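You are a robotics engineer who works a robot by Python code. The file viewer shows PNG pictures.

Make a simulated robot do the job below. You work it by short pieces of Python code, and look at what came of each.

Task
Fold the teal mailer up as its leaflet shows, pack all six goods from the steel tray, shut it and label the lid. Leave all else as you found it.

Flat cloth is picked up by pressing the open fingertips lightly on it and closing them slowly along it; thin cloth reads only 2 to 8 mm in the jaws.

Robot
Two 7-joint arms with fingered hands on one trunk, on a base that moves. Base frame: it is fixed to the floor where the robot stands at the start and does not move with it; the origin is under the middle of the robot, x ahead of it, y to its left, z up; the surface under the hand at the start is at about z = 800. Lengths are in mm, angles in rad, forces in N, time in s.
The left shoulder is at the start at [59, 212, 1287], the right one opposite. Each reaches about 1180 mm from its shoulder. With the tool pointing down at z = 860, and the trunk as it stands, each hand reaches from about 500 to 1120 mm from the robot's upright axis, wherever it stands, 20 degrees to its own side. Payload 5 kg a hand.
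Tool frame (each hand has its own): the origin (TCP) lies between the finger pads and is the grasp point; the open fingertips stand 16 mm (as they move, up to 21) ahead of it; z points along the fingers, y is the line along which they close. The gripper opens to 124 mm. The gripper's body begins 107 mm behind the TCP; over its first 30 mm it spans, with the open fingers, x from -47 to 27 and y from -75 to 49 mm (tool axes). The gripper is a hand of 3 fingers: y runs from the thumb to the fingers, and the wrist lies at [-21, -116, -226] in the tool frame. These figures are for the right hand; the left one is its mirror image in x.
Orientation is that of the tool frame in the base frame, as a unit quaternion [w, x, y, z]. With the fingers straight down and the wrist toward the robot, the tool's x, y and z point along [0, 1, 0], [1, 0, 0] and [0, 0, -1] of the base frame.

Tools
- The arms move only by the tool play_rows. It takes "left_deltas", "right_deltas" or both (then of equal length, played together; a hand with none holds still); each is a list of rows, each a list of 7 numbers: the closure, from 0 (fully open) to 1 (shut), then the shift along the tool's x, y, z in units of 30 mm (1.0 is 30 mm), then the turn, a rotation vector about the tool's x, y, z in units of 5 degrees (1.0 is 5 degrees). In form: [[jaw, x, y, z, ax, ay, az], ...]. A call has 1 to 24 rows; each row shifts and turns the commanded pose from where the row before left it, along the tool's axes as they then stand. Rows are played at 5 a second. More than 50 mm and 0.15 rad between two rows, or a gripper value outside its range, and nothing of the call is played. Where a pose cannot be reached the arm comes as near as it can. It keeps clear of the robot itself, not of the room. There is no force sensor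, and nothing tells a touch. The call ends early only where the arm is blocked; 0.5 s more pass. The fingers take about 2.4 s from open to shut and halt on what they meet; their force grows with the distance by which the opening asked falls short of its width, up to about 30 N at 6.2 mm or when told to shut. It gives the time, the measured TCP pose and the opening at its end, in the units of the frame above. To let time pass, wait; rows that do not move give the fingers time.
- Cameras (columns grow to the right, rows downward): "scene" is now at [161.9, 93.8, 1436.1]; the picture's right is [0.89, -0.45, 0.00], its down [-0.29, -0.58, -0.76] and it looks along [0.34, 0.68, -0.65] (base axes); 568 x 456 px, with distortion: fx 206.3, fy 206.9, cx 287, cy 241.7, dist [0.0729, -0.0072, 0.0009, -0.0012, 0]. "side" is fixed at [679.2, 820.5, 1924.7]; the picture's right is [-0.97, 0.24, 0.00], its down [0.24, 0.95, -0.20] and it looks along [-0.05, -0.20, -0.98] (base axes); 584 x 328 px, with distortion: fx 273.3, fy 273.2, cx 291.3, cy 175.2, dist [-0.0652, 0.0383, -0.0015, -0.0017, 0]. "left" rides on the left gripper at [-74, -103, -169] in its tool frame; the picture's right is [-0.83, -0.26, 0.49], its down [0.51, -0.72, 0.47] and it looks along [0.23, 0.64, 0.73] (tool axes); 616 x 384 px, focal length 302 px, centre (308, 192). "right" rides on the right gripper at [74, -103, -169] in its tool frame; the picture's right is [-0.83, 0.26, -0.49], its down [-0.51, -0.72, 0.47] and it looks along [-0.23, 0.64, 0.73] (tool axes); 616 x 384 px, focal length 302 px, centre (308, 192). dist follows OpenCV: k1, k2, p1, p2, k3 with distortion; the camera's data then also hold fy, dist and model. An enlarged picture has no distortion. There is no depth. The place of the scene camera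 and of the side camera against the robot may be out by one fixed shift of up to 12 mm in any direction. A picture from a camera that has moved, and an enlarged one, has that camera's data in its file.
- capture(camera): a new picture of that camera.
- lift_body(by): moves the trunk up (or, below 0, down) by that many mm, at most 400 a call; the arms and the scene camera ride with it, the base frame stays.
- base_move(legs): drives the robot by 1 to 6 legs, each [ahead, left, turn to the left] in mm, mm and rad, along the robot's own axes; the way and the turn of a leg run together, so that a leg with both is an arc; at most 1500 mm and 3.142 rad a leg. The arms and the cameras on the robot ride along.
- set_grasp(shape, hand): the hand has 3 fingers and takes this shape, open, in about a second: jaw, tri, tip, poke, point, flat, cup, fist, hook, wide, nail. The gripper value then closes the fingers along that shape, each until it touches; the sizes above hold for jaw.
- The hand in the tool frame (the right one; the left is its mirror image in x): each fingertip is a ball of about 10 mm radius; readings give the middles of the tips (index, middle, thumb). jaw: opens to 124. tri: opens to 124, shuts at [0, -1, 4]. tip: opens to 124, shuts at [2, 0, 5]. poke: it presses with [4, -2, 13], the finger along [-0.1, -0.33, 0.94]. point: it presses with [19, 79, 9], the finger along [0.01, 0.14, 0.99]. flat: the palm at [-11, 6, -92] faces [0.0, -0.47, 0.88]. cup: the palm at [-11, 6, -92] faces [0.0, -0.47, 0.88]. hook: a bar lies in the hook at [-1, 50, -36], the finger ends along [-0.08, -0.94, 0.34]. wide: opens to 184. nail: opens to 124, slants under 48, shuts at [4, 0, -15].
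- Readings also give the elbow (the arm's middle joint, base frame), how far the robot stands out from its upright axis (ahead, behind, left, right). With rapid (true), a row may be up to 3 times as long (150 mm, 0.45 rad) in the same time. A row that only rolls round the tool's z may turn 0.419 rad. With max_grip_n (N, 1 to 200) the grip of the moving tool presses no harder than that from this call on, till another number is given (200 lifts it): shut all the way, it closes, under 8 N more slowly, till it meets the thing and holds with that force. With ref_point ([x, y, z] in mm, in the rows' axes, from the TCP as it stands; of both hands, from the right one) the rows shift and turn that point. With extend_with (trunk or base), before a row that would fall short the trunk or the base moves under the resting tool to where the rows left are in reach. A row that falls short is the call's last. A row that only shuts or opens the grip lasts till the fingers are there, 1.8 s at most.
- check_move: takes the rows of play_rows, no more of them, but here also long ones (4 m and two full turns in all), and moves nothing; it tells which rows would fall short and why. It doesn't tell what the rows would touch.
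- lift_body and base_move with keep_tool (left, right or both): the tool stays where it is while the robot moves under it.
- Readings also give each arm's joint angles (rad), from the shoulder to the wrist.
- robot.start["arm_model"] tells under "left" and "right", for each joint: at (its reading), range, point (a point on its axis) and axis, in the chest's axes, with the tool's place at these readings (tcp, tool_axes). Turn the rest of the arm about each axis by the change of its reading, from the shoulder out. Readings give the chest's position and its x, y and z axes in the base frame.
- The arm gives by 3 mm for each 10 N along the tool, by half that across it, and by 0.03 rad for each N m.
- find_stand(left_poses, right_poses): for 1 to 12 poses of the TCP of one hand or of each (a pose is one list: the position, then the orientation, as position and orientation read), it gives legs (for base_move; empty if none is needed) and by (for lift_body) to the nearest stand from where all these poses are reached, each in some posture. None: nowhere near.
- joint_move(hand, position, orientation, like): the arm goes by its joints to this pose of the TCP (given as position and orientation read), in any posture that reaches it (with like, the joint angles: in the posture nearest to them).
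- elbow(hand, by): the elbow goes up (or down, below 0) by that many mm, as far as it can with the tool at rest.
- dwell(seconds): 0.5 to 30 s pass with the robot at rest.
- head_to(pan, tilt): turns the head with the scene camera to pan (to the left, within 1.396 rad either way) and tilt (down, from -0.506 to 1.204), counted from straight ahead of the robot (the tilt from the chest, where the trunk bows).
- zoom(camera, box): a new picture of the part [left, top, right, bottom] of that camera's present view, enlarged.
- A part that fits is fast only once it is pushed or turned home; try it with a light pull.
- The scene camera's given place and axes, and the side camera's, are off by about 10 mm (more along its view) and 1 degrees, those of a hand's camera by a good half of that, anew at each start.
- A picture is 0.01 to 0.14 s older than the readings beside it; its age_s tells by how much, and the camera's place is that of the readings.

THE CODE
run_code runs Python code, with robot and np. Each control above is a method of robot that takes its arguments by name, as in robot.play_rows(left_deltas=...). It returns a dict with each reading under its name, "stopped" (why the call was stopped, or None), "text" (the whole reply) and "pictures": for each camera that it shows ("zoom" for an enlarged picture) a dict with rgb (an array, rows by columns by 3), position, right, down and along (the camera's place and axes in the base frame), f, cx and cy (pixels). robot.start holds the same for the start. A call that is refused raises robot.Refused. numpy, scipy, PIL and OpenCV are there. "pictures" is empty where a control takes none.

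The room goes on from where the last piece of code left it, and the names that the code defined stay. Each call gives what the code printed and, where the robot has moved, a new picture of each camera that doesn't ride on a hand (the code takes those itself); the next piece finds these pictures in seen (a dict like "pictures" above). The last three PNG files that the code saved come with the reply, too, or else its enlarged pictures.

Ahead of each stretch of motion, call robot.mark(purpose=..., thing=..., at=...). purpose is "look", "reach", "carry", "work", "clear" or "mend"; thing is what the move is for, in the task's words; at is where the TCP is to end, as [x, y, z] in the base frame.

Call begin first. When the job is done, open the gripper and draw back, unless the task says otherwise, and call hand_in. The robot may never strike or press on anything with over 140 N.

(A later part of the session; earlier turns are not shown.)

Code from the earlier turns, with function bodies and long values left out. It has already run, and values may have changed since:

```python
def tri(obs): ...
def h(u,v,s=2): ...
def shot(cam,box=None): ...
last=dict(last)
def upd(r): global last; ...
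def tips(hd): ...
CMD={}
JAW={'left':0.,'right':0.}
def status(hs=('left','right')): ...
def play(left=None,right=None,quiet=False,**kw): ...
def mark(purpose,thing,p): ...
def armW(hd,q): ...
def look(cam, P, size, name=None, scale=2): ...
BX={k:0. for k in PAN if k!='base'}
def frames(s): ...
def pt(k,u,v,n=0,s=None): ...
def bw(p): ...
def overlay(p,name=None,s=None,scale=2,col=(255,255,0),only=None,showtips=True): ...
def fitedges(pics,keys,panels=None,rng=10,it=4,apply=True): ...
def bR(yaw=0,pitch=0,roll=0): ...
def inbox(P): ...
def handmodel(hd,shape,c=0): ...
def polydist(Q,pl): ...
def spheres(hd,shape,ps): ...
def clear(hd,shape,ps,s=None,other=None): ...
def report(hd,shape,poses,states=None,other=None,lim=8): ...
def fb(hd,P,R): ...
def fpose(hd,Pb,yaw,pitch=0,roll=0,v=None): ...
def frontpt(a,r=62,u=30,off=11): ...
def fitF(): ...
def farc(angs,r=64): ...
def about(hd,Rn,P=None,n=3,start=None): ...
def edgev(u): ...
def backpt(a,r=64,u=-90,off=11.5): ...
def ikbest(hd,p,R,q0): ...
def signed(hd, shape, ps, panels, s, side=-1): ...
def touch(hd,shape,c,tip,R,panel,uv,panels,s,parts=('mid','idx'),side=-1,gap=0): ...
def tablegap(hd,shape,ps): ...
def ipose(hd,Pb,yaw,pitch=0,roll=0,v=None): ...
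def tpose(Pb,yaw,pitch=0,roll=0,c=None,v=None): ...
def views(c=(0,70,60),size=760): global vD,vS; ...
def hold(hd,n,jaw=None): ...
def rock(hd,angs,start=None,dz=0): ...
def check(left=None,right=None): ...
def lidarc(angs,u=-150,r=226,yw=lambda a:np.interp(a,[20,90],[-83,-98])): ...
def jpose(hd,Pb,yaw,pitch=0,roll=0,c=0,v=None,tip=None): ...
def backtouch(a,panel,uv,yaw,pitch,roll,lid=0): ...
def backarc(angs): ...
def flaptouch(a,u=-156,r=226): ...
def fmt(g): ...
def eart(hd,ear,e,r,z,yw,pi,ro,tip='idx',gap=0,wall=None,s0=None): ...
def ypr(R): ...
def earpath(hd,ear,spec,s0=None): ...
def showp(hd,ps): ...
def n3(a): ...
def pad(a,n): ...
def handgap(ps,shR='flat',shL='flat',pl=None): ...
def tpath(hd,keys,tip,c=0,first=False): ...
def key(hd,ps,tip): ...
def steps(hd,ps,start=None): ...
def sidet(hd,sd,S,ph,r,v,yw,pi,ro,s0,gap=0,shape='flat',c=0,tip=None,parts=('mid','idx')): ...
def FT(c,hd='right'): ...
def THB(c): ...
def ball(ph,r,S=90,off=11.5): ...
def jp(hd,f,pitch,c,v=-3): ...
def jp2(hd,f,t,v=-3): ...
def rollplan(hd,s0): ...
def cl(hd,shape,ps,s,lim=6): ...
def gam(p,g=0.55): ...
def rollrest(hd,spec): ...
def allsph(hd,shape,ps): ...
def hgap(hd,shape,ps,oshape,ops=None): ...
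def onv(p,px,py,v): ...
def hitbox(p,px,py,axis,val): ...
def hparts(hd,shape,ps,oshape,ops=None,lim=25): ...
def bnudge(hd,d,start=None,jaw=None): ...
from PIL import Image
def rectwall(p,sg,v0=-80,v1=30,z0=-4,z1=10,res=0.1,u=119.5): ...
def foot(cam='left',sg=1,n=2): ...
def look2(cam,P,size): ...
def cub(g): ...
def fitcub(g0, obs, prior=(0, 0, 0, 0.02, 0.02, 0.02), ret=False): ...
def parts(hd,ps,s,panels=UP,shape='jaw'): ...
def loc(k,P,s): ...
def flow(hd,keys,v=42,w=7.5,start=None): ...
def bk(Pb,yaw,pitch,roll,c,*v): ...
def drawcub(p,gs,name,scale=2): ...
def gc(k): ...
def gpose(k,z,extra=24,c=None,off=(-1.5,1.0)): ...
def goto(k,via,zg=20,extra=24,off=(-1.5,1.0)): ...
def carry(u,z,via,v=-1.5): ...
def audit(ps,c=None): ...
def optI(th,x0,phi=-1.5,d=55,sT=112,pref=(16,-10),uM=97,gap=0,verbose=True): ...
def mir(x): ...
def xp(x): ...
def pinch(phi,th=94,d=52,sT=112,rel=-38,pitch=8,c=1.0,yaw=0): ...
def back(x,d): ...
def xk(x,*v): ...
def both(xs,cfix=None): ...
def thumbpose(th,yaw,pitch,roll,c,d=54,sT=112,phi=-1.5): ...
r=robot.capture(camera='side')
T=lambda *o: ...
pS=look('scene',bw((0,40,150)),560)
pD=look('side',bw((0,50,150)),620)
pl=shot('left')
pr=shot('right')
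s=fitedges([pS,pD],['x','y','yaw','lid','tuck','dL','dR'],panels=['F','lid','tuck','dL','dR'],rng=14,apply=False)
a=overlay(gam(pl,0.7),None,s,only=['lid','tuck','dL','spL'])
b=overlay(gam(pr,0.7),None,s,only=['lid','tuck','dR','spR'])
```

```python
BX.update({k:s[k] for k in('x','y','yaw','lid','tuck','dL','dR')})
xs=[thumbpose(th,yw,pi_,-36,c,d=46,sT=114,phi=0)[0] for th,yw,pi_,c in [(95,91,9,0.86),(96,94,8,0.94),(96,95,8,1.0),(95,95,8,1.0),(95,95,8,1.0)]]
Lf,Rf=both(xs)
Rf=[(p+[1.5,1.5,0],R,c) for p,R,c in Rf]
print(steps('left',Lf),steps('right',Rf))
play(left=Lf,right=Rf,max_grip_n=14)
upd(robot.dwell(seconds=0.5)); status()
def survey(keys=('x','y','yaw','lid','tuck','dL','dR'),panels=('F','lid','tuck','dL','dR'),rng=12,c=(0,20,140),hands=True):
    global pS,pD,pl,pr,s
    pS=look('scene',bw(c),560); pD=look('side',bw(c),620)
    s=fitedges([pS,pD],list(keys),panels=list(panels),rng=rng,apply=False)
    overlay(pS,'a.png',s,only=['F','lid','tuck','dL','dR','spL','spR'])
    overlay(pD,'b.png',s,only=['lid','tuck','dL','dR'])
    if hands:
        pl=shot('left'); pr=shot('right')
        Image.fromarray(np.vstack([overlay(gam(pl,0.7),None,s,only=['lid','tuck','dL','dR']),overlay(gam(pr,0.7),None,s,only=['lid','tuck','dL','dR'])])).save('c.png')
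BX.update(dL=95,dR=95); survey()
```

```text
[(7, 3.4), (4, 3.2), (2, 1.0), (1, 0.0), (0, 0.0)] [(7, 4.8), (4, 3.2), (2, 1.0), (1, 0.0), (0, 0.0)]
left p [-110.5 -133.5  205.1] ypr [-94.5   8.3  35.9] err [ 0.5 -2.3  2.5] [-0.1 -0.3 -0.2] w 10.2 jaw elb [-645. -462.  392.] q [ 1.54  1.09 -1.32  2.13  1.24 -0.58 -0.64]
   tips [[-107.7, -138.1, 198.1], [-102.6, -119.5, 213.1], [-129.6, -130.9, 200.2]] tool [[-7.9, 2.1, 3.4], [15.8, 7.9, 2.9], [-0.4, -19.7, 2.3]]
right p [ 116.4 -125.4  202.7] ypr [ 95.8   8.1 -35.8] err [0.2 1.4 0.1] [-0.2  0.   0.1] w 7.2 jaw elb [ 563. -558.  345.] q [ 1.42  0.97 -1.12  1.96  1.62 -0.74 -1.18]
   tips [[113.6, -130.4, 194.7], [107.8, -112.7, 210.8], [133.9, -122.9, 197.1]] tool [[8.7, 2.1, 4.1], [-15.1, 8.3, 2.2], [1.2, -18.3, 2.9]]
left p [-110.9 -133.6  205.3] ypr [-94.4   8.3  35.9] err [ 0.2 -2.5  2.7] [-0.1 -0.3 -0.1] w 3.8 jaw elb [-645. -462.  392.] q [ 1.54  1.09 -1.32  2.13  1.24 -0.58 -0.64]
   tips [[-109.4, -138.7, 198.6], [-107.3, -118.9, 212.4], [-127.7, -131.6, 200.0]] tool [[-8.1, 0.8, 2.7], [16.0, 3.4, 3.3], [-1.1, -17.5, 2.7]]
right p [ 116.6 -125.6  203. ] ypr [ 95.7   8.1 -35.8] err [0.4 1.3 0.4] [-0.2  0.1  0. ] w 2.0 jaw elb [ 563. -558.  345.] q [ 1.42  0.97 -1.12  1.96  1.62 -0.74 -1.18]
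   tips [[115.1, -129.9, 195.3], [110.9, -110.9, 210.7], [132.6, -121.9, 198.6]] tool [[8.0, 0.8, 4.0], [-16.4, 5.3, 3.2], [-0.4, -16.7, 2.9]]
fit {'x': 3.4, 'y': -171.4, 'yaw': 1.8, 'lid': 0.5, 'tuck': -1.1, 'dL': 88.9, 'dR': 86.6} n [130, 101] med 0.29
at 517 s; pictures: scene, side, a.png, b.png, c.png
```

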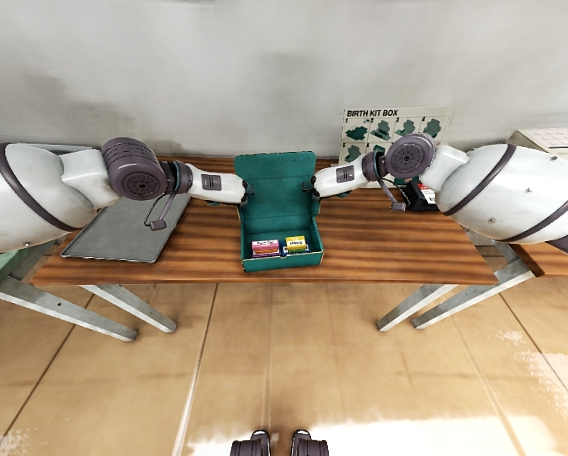

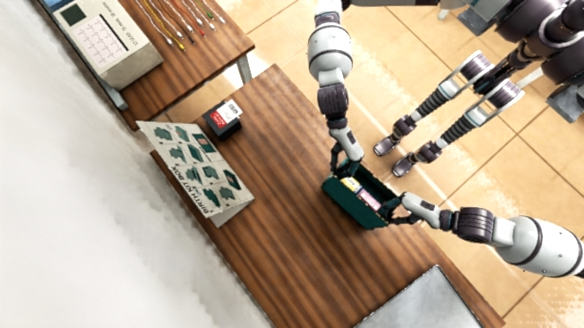

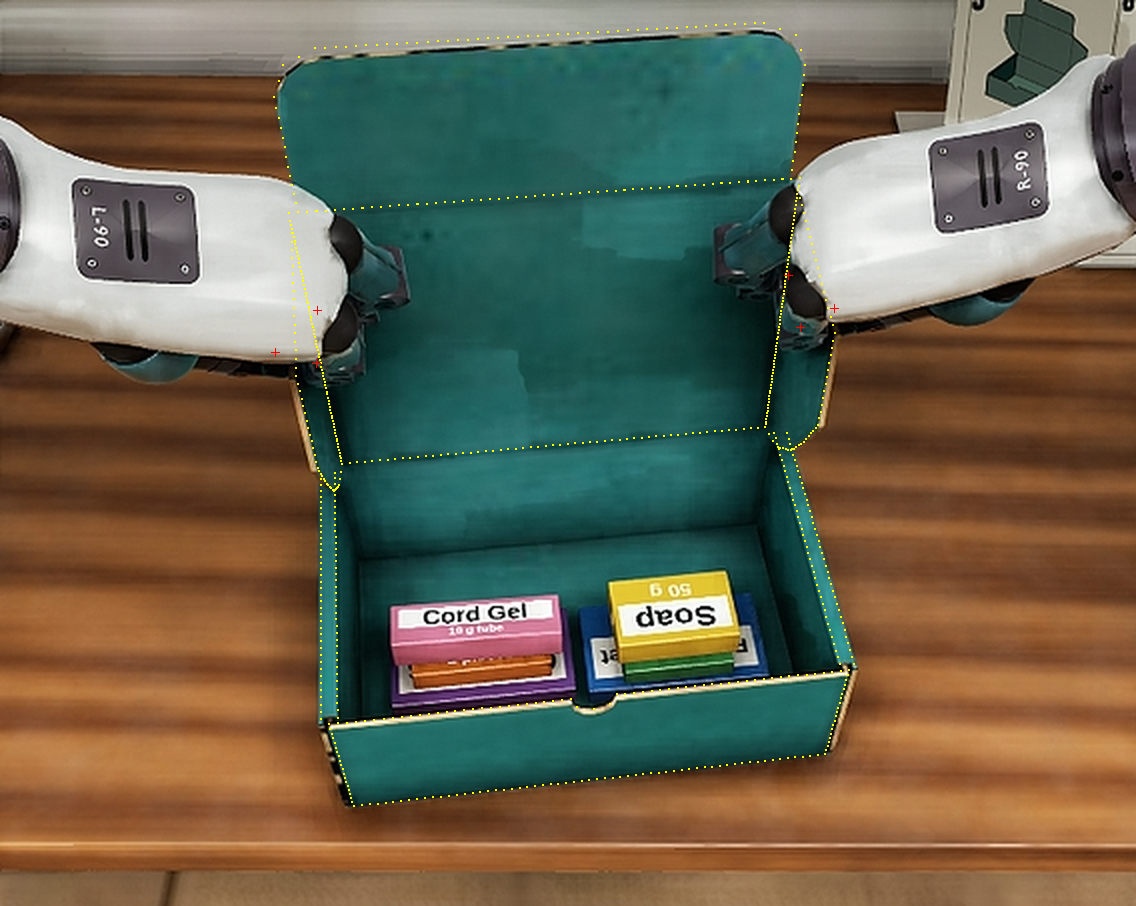

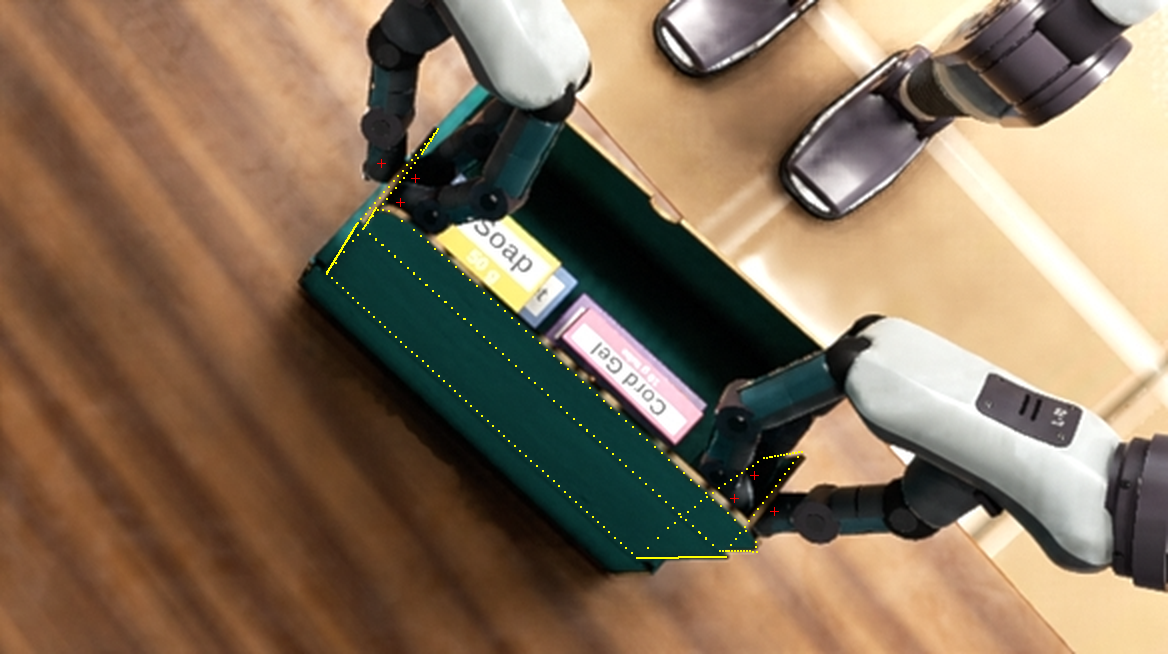

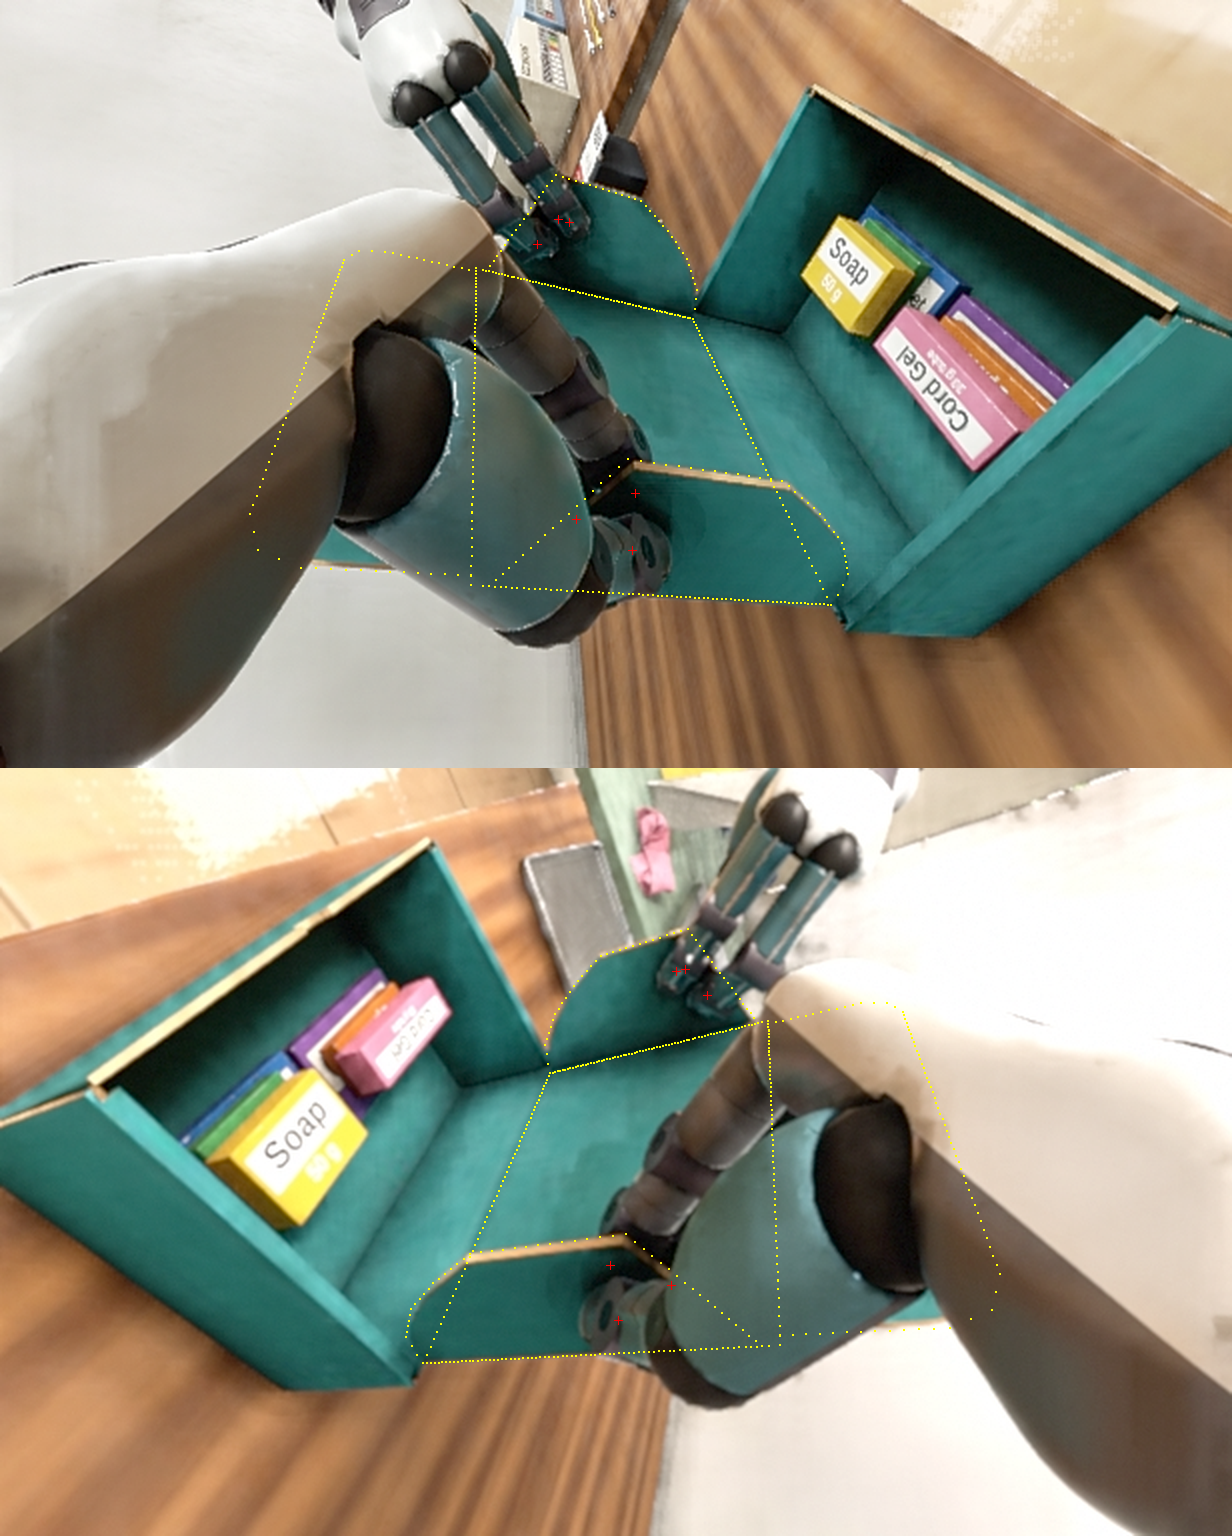

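```python
BX.update({k:s[k] for k in('x','y','yaw','lid','tuck','dL','dR')})
def ride(hd,panel,s0,states,start=None,jaw=None):
    p,R=(start or CMD[hd])[:2]; R0,t0=frames(s0)[panel]; out=[]
    for st in states:
        R1,t1=frames({**s0,**st})[panel]; out.append((R1@R0.T@(p-t0)+t1,R1@R0.T@R,JAW[hd] if jaw is None else jaw))
    return out
S0=dict(BX); C0={k:CMD[k] for k in CMD}
sts=[dict(dL=93,dR=92,lid=1),dict(dL=96,dR=96,lid=2)]+[dict(dL=96,dR=96,lid=f) for f in (5,9,13,17,21)]
Lf=ride('left','dL',S0,sts); Rf=ride('right','dR',S0,sts)
print(steps('left',Lf),check(left=Lf,right=Rf))
mark('work','lid of the teal mailer',Lf[-1][0])
play(left=Lf,right=Rf)
BX.update(sts[-1]); survey()
```

```text
[(3, 4.1), (3, 3.2), (7, 3.0), (9, 4.0), (9, 4.0), (9, 4.0), (9, 4.0)] True
left p [-104.5 -172.5  185.1] ypr [-90.    7.9  56.6] err [ 0.1 -2.9  3.8] [-0.  -0.3  0.1] w 0.6 jaw elb [-652. -507.  322.] q [ 1.18  1.1  -1.17  2.34  0.22 -0.61 -0.1 ]
   tips [[-102.6, -174.3, 175.4], [-103.7, -160.0, 196.9], [-122.2, -170.2, 181.1]] tool [[-9.3, 0.5, 3.9], [16.5, 2.4, 4.0], [0.0, -18.1, 2.7]]
right p [ 108.9 -165.   183.3] ypr [ 89.3   9.1 -56.3] err [-1.1  0.2  2.9] [-0.4 -0.1 -0. ] w 0.0 jaw elb [ 579. -631.  309.] q [ 1.14  1.06 -1.06  2.21  0.74 -0.41 -0.65]
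   tips [[106.7, -166.1, 174.7], [106.9, -152.2, 195.1], [125.2, -162.6, 179.4]] tool [[8.0, 0.8, 4.0], [-16.5, 4.0, 4.4], [-0.4, -16.7, 2.9]]
fit {'x': 3.5, 'y': -171.0, 'yaw': 1.7, 'lid': 19.8, 'tuck': 3.0, 'dL': 96.5, 'dR': 102.1} n [160, 57] med 0.37
at 519 s; pictures: scene, side, a.png, b.png, c.png
```

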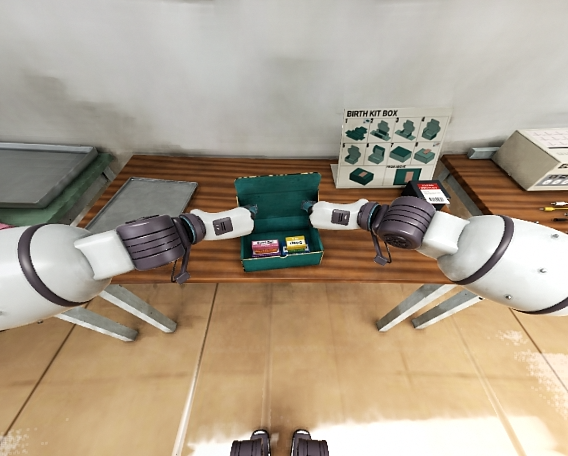

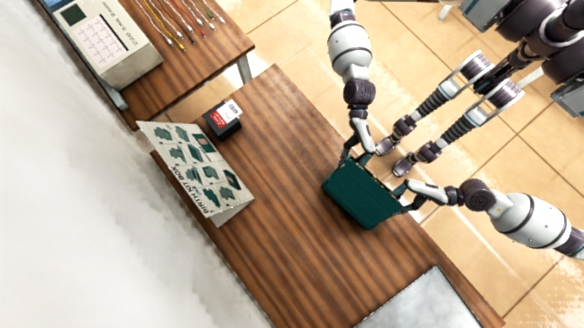

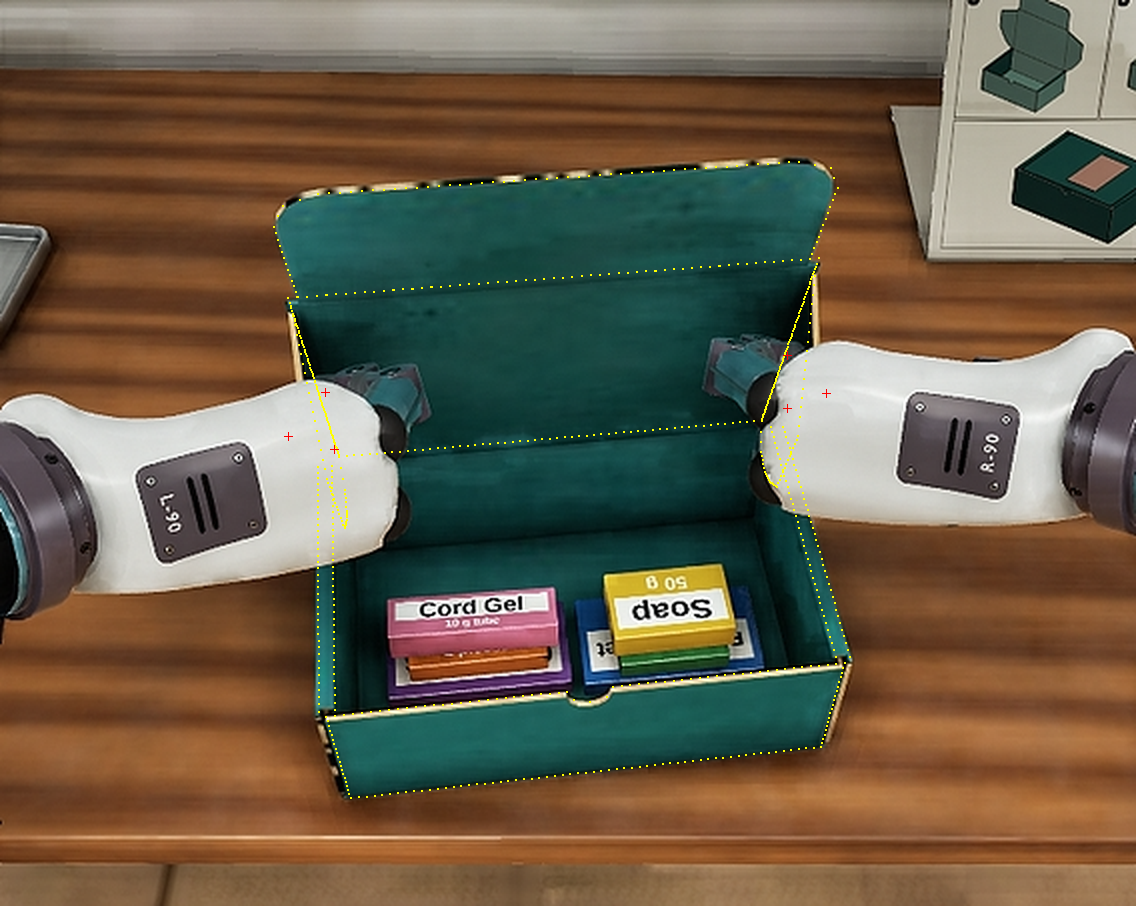

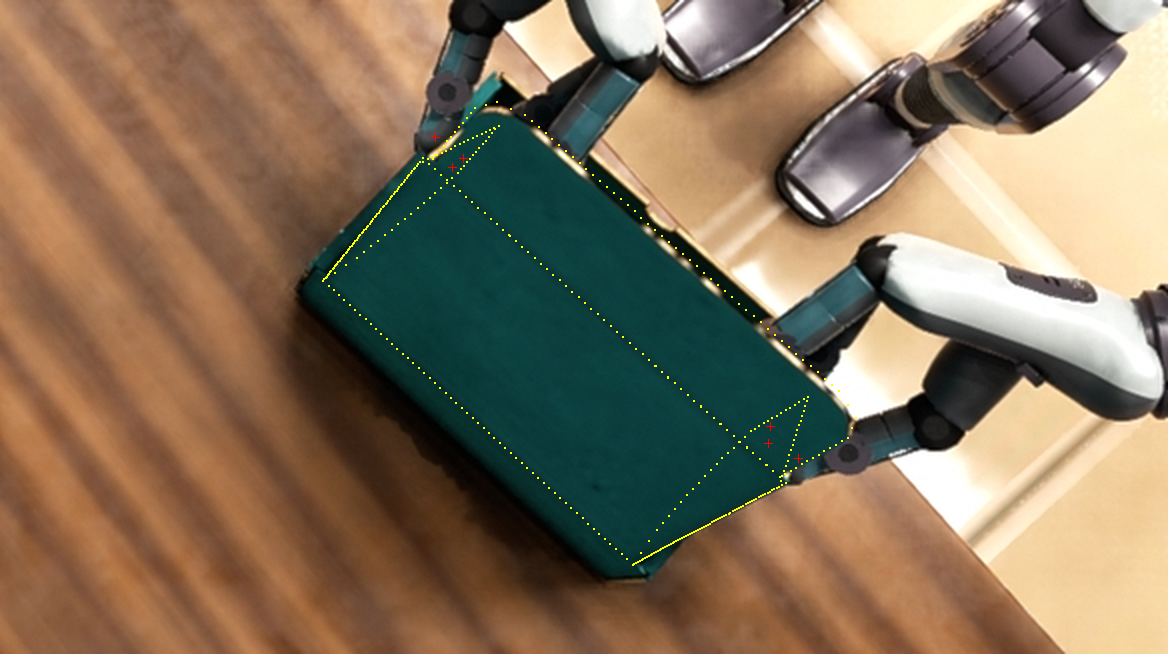

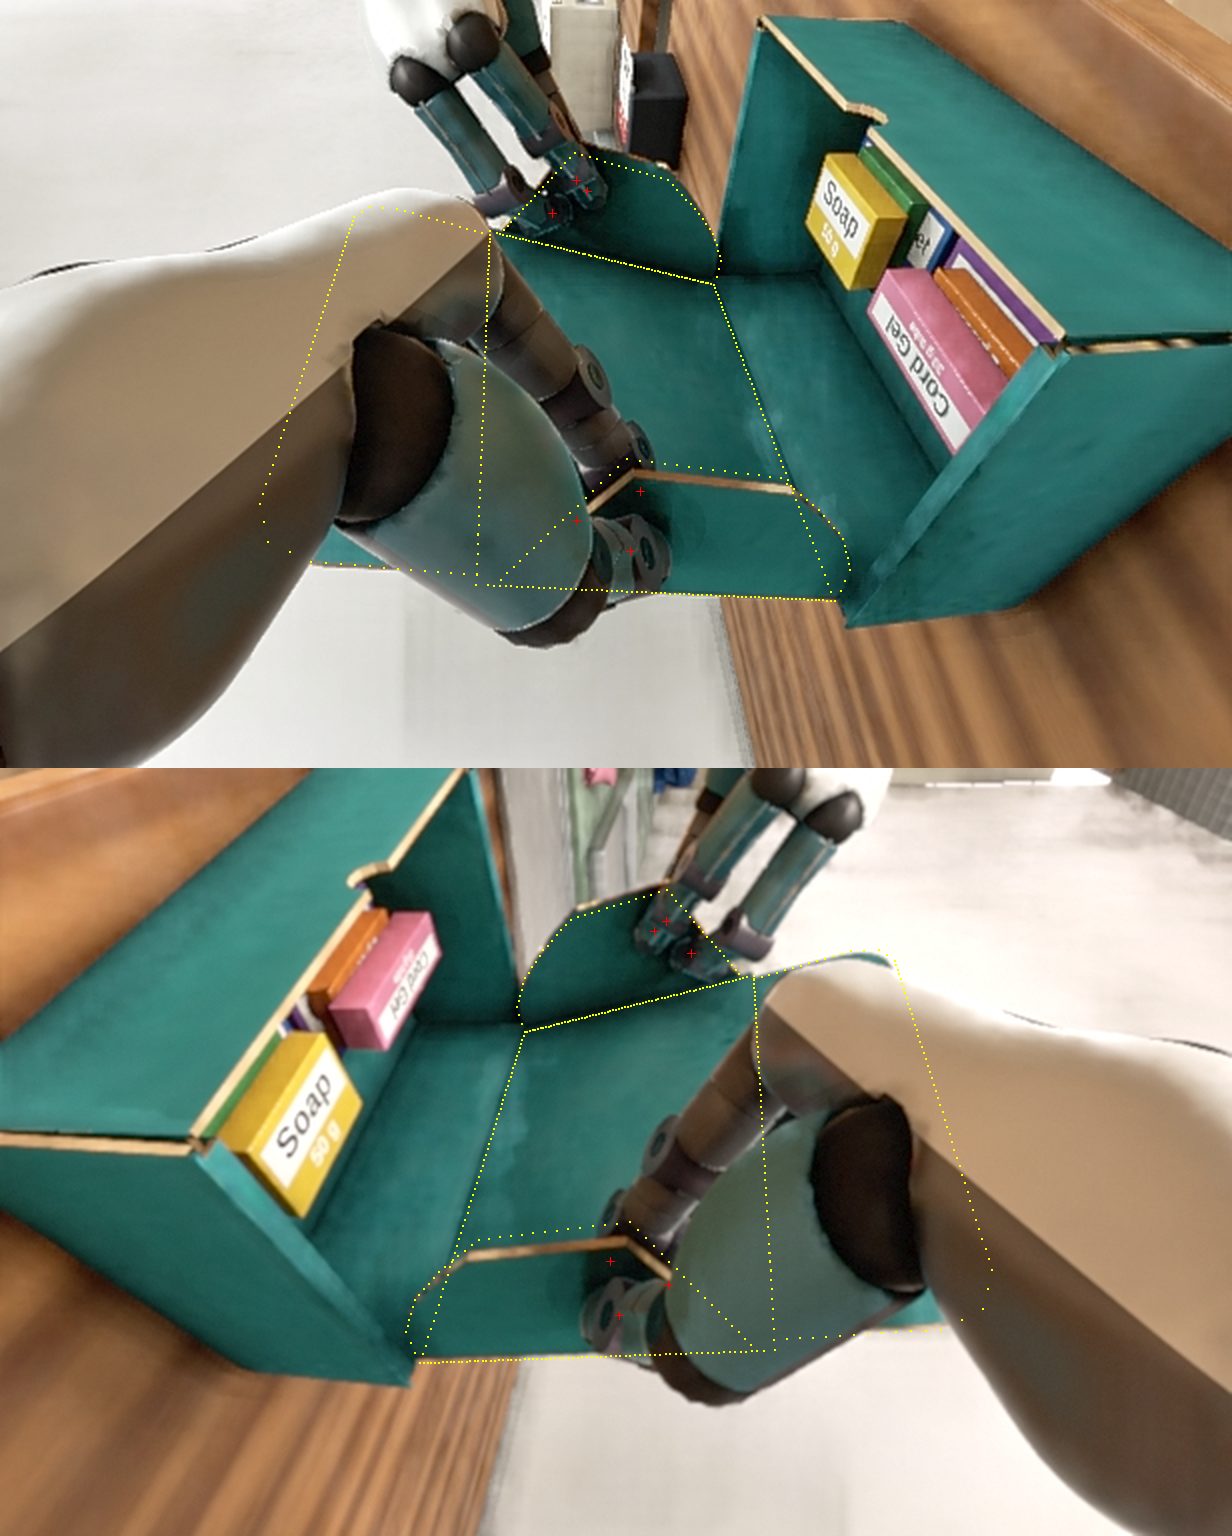

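```python
def junc(v=58):
    ims=[gam(look(cam,bw((u,v,86)),90),0.55)['rgb'] for cam,u in(('left',-118),('right',118),('right',-118),('left',118))]
    Image.fromarray(np.vstack([np.hstack(ims[:2]),np.hstack(ims[2:])]).astype(np.uint8)).save('a.png')
junc()
```

```text
at 519 s; pictures: a.png
```

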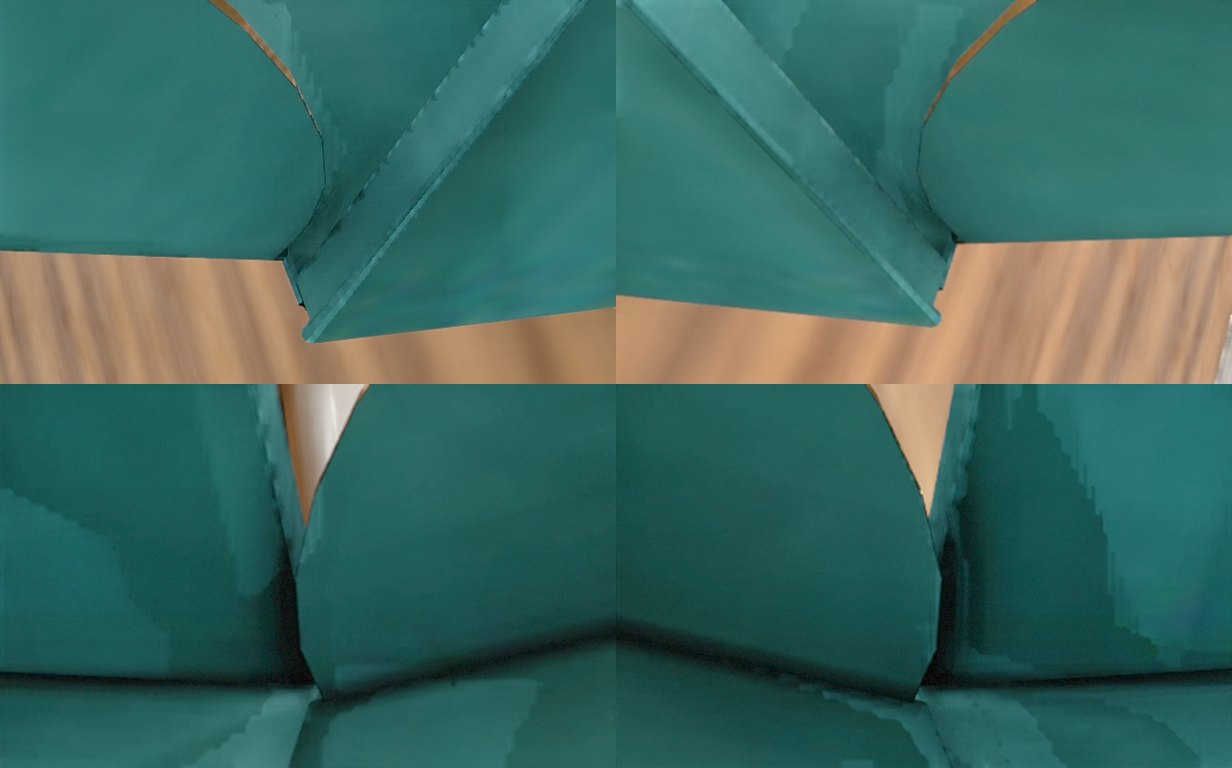

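```python
sts=[dict(dL=96,dR=96,lid=f) for f in (25,30,35,39.5,43)]
Lf=ride('left','dL',S0,sts,start=C0['left']); Rf=ride('right','dR',S0,sts,start=C0['right'])
report('left','jaw',Lf,sts,lim=12); report('right','jaw',Rf,sts,lim=12)
ok=check(left=Lf,right=Rf); print(ok,steps('left',Lf))
if ok:
    mark('work','lid of the teal mailer',Lf[-1][0])
    play(left=Lf,right=Rf)
    BX.update(lid=42,dL=95,dR=96); survey(keys=('x','y','yaw','lid','tuck'),panels=('F','lid','tuck'),c=(0,0,130))
```

```text
left 5 rows: th-dL -8@3, mid-dL 3@0, idx-dL 4@0
right 5 rows: th-dR -8@0, mid-dR 3@4, idx-dR 5@3
True [(9, 4.0), (11, 5.0), (11, 5.0), (10, 4.5), (8, 3.5)]
left p [-102.3 -202.4  146.4] ypr [-92.8   6.5  78.9] err [ 1.4 -1.7  1.7] [ 0.1 -0.1  0. ] w 0.1 jaw elb [-639. -592.  230.] q [ 0.7   1.02 -0.96  2.33 -0.63 -0.5   0.09]
   tips [[-100.6, -200.4, 136.6], [-101.8, -196.4, 160.9], [-119.6, -198.8, 143.0]] tool [[-9.3, 0.5, 3.9], [15.3, 1.8, 3.1], [-0.8, -17.8, 2.9]]
right p [ 110.7 -196.2  144.1] ypr [ 93.1   9.2 -78.9] err [-0.2 -0.4  1. ] [-0.1 -0.2  0. ] w 0.0 jaw elb [ 543. -739.  200.] q [ 0.58  0.95 -0.7   2.2   0.16 -0.11 -0.67]
   tips [[108.4, -194.0, 135.7], [107.3, -189.4, 159.6], [126.1, -192.3, 140.8]] tool [[8.0, 0.8, 4.0], [-15.9, 5.5, 4.0], [0.2, -15.9, 3.2]]
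fit {'x': 3.8, 'y': -167.9, 'yaw': 1.7, 'lid': 41.8, 'tuck': 5.1} n [129, 62] med 0.39
at 521 s; pictures: scene, side, a.png, b.png, c.png
```

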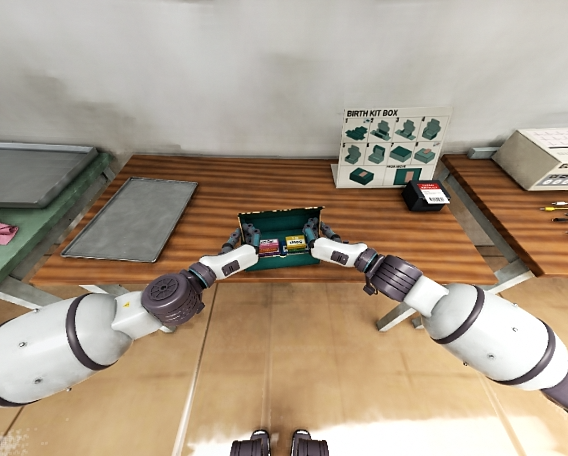

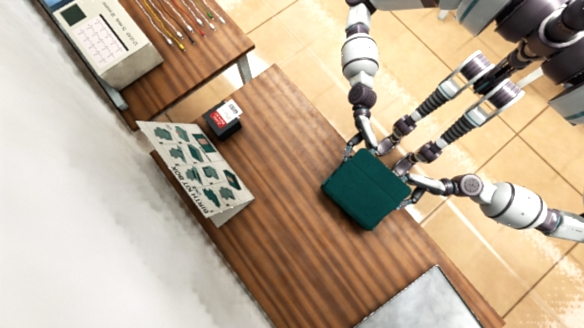

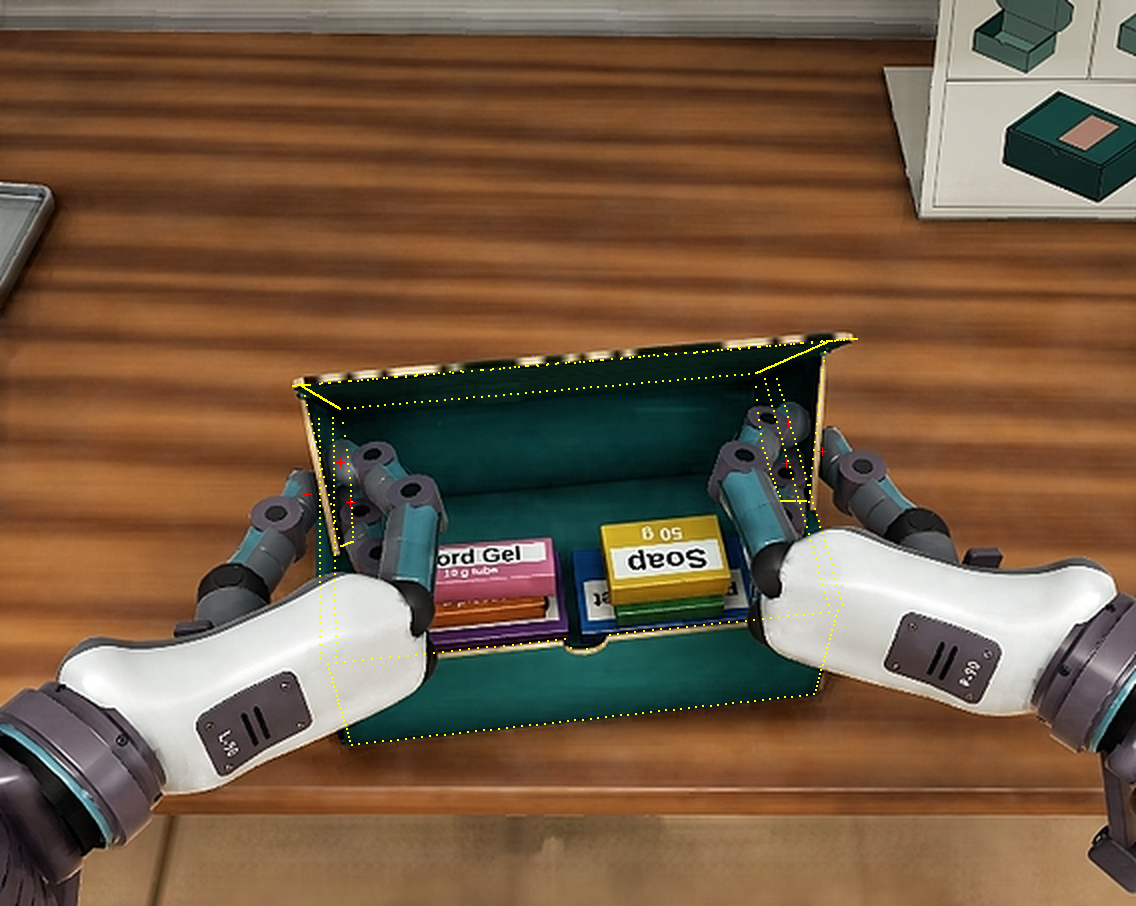

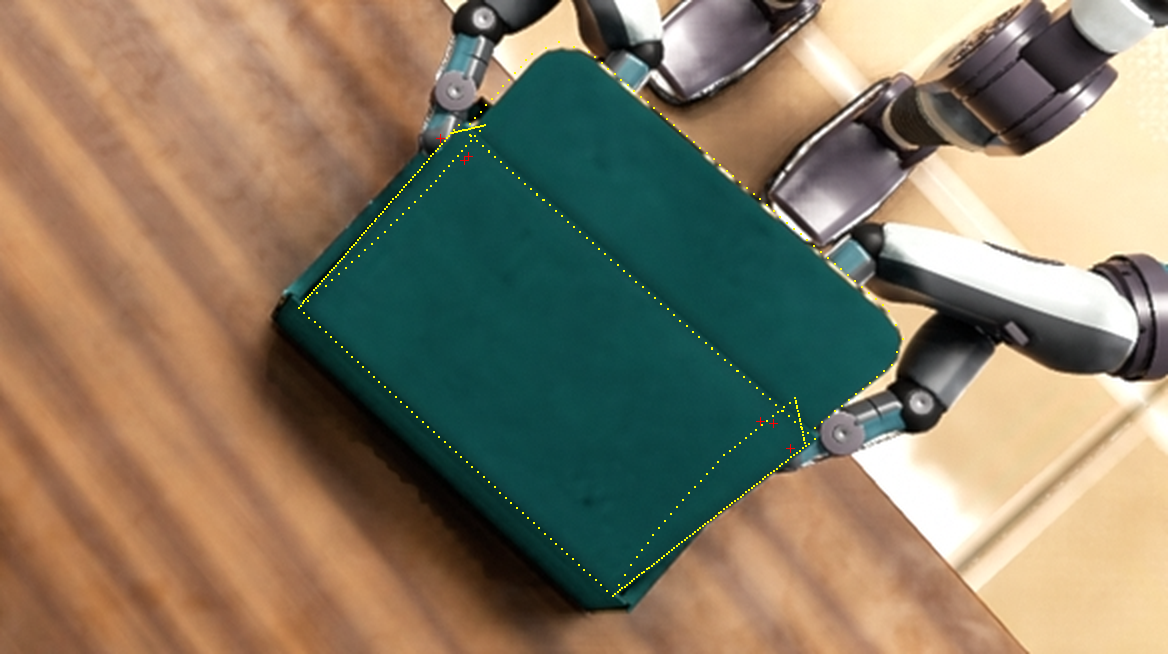

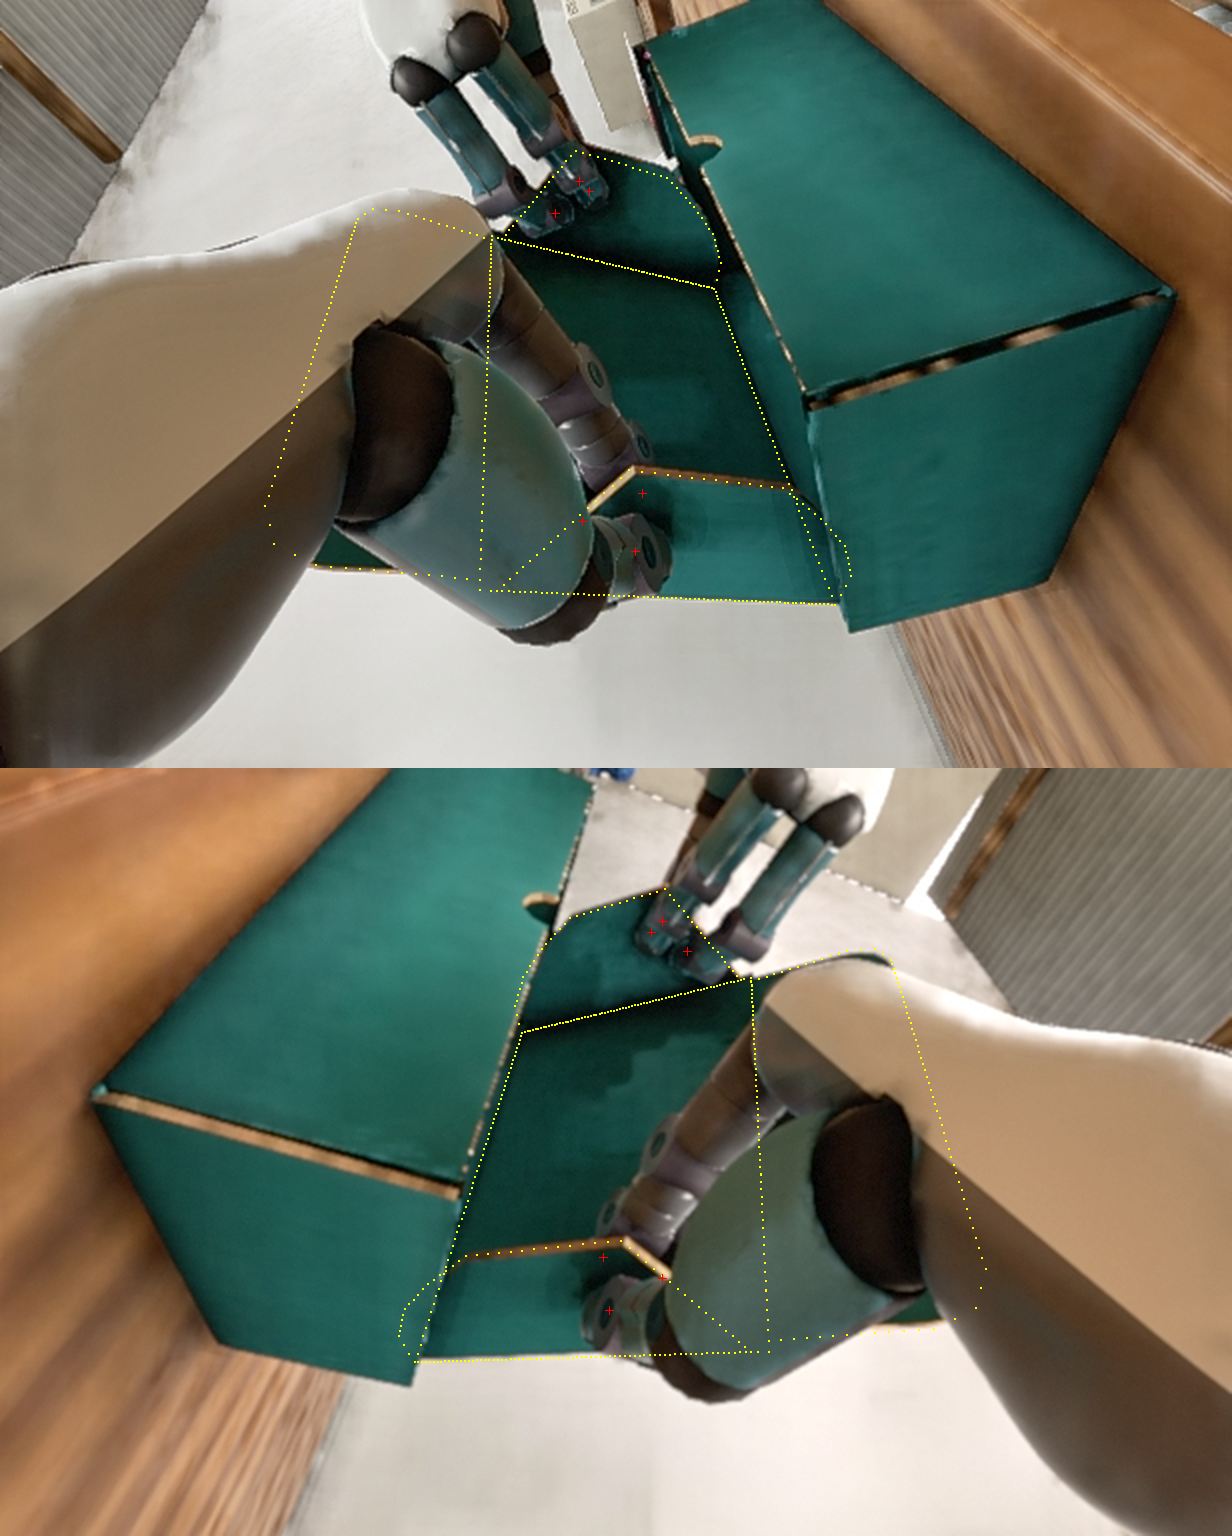

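```python
BX.update(x=3.7,y=-168.8,yaw=1.7,lid=42,tuck=4,dL=95,dR=95.5)
S1=dict(BX)
sts=[dict(dL=92,dR=92),dict(dL=89,dR=89)]
Lf=ride('left','dL',S1,sts); Rf=ride('right','dR',S1,sts)
def tuckpose(phi,tau,l,u,yaw,pitch,c,gap=0,roll=0):
    s={**BX,'lid':phi,'tuck':tau}
    R=bR(yaw,pitch,roll); T=pt('tuck',u,322.5+l,-11.5-gap,s); p=T-R@THB(c)
    return np.r_[inbox(p),yaw,pitch,roll,c],s
UT=-66
KT=[(4,57,0,0.55,6),(4,57,0,0.55,0),(20,56,2,0.55,0),(36,55,5,0.55,0),(52,53,8,0.55,0),(66,51,11,0.55,0)]
qR=np.array([1.2,0.5,-1.1,2.0,0.4,-1.5,1.3])
for tau,l,pi_,c,gap in KT:
    x,s_=tuckpose(42,tau,l,UT,12,pi_,c,gap)
    qR,e,m=ikbest('right',*xp(x)[:2],qR)
    print(tau,x.round(0),cl('right','jaw',xp(x),s_,12),'L',cl('left','jaw',Lf[-1],s_,8).get('mid-tuck'),hgap('right','jaw',xp(x),'jaw',Lf[-1]),qR.round(2),round(m,2),armW('right',qR)[3].round())
```

```text
4 [-74.  -8. 261.  12.   0.   0.   1.] {'th-tuck': 3.8} L None 66.4 [ 1.5   0.42 -1.06  2.09  0.73 -1.71  0.98] 0.29 [ 366. -388.  298.]
4 [-74. -13. 257.  12.   0.   0.   1.] {'th-tuck': -2.2} L None 61.4 [ 1.49  0.42 -1.07  2.11  0.72 -1.71  0.99] 0.29 [ 368. -390.  295.]
20 [-74. -24. 247.  12.   2.   0.   1.] {'th-tuck': -2.8} L None 47.9 [ 1.46  0.44 -1.08  2.15  0.67 -1.7   1.01] 0.31 [ 375. -398.  287.]
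36 [-74. -32. 236.  12.   5.   0.   1.] {'th-tuck': -3.2} L None 32.9 [ 1.44  0.46 -1.11  2.2   0.6  -1.67  1.03] 0.31 [ 383. -409.  276.]
52 [-74. -35. 223.  12.   8.   0.   1.] {'th-tuck': -3.4} L None 18.0 [ 1.41  0.48 -1.13  2.23  0.52 -1.63  1.05] 0.28 [ 391. -420.  266.]
66 [-74. -35. 212.  12.  11.   0.   1.] {'idx-lid': 8.3, 'idx-tuck': 9.4, 'th-tuck': -3.5} L -3.0 6.6 [ 1.38  0.5  -1.16  2.25  0.44 -1.59  1.06] 0.27 [ 397. -429.  257.]
at 521 s; pictures: none, as the robot has not moved
```

```python
UT=-64; YT=20
BX.update(dL=89,dR=88)
p,R,c=Rf[-1]; op=(p+R@np.array([0,-5,0.]),R,0.74)
y=ypr(R)
x0=tuckpose(42,4,57,UT,YT,0,0.55,7)[0]
ks=[(op[0]-R[:,2]*30,y[0],y[1],y[2],0.74,22),(op[0]-R[:,2]*62+[8,0,4],y[0]-3,y[1],y[2]+5,0.74,30),
    bk((128,-122,232),68,8,-45,0.66),bk((70,-85,305),42,4,-18,0.55),xk(x0+[22,-6,38,4,0,-3,0],30),xk(x0,18)]
Rr=flow('right',ks,start=op)
report('right','jaw',Rr,lim=14); print(len(Rr),steps('right',Rr,op),min(hgap('right','jaw',r,'jaw',Lf[-1]) for r in Rr))
print(check(right=Rf+[op]+Rr))
q=np.array(last['right_joint angles'])
for r in Rr[::2]:
    q,e,m=ikbest('right',r[0],r[1],q); print(inbox(r[0]).round(),q.round(2),round(e,3),round(m,2))
```

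```text
right 20 rows: th-tuck 5@19, mid-tuck 9@8, th-dR 13@0, idx-tuck 13@9, mid-dR 14@0
20 [(20, 0.0), (28, 1.9), (22, 5.8), (16, 6.6), (17, 7.5), (17, 7.9), (17, 7.8), (16, 7.3), (20, 7.6), (24, 7.7), (24, 7.5), (22, 6.8), (21, 5.8), (30, 5.6), (35, 5.3), (34, 4.6), (26, 3.7), (15, 2.7), (18, 2.2), (21, 1.4)] 67.5
['right hand would fall short: row 9, 10, 11, 12, 13, 14, 15, 16, 17, 18, 19 (row 9: joint 4 at its end (1 is at the shoulder); short by 12.0 mm and 0.087 rad; another posture of the arm reaches the last pose; with extend_with the robot looks for a place from which the rows are in reach)'] rows 23
False
[119. -50. 146.] [ 0.66  1.09 -0.81  2.21  0.2  -0.03 -0.67] 0.0 0.3
[133. -95. 162.] [ 0.55  1.17 -0.69  2.36  0.24 -0.19 -0.6 ] 0.0 0.15
[ 131. -113.  190.] [ 0.59  1.15 -0.63  2.49  0.37 -0.52 -0.48] 0.0 0.02
[ 129. -122.  223.] [ 0.82  1.12 -0.68  2.51  0.58 -0.81 -0.31] 0.072 0.0
[ 120. -117.  257.] [ 1.11  1.03 -0.77  2.51  0.75 -1.14 -0.07] 0.065 0.0
[  94. -100.  294.] [ 1.26  0.84 -0.76  2.48  0.84 -1.48  0.17] 0.001 0.03
[ 60. -79. 305.] [ 1.34  0.69 -0.77  2.38  0.87 -1.64  0.35] 0.001 0.13
[  4. -46. 304.] [ 1.39  0.52 -0.83  2.24  0.83 -1.74  0.51] 0.001 0.27
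[-48. -18. 301.] [ 1.42  0.39 -0.86  2.12  0.78 -1.78  0.64] 0.0 0.23
[-71. -10. 281.] [ 1.39  0.35 -0.88  2.09  0.73 -1.77  0.71] 0.0 0.24
at 521 s; pictures: scene, side
```

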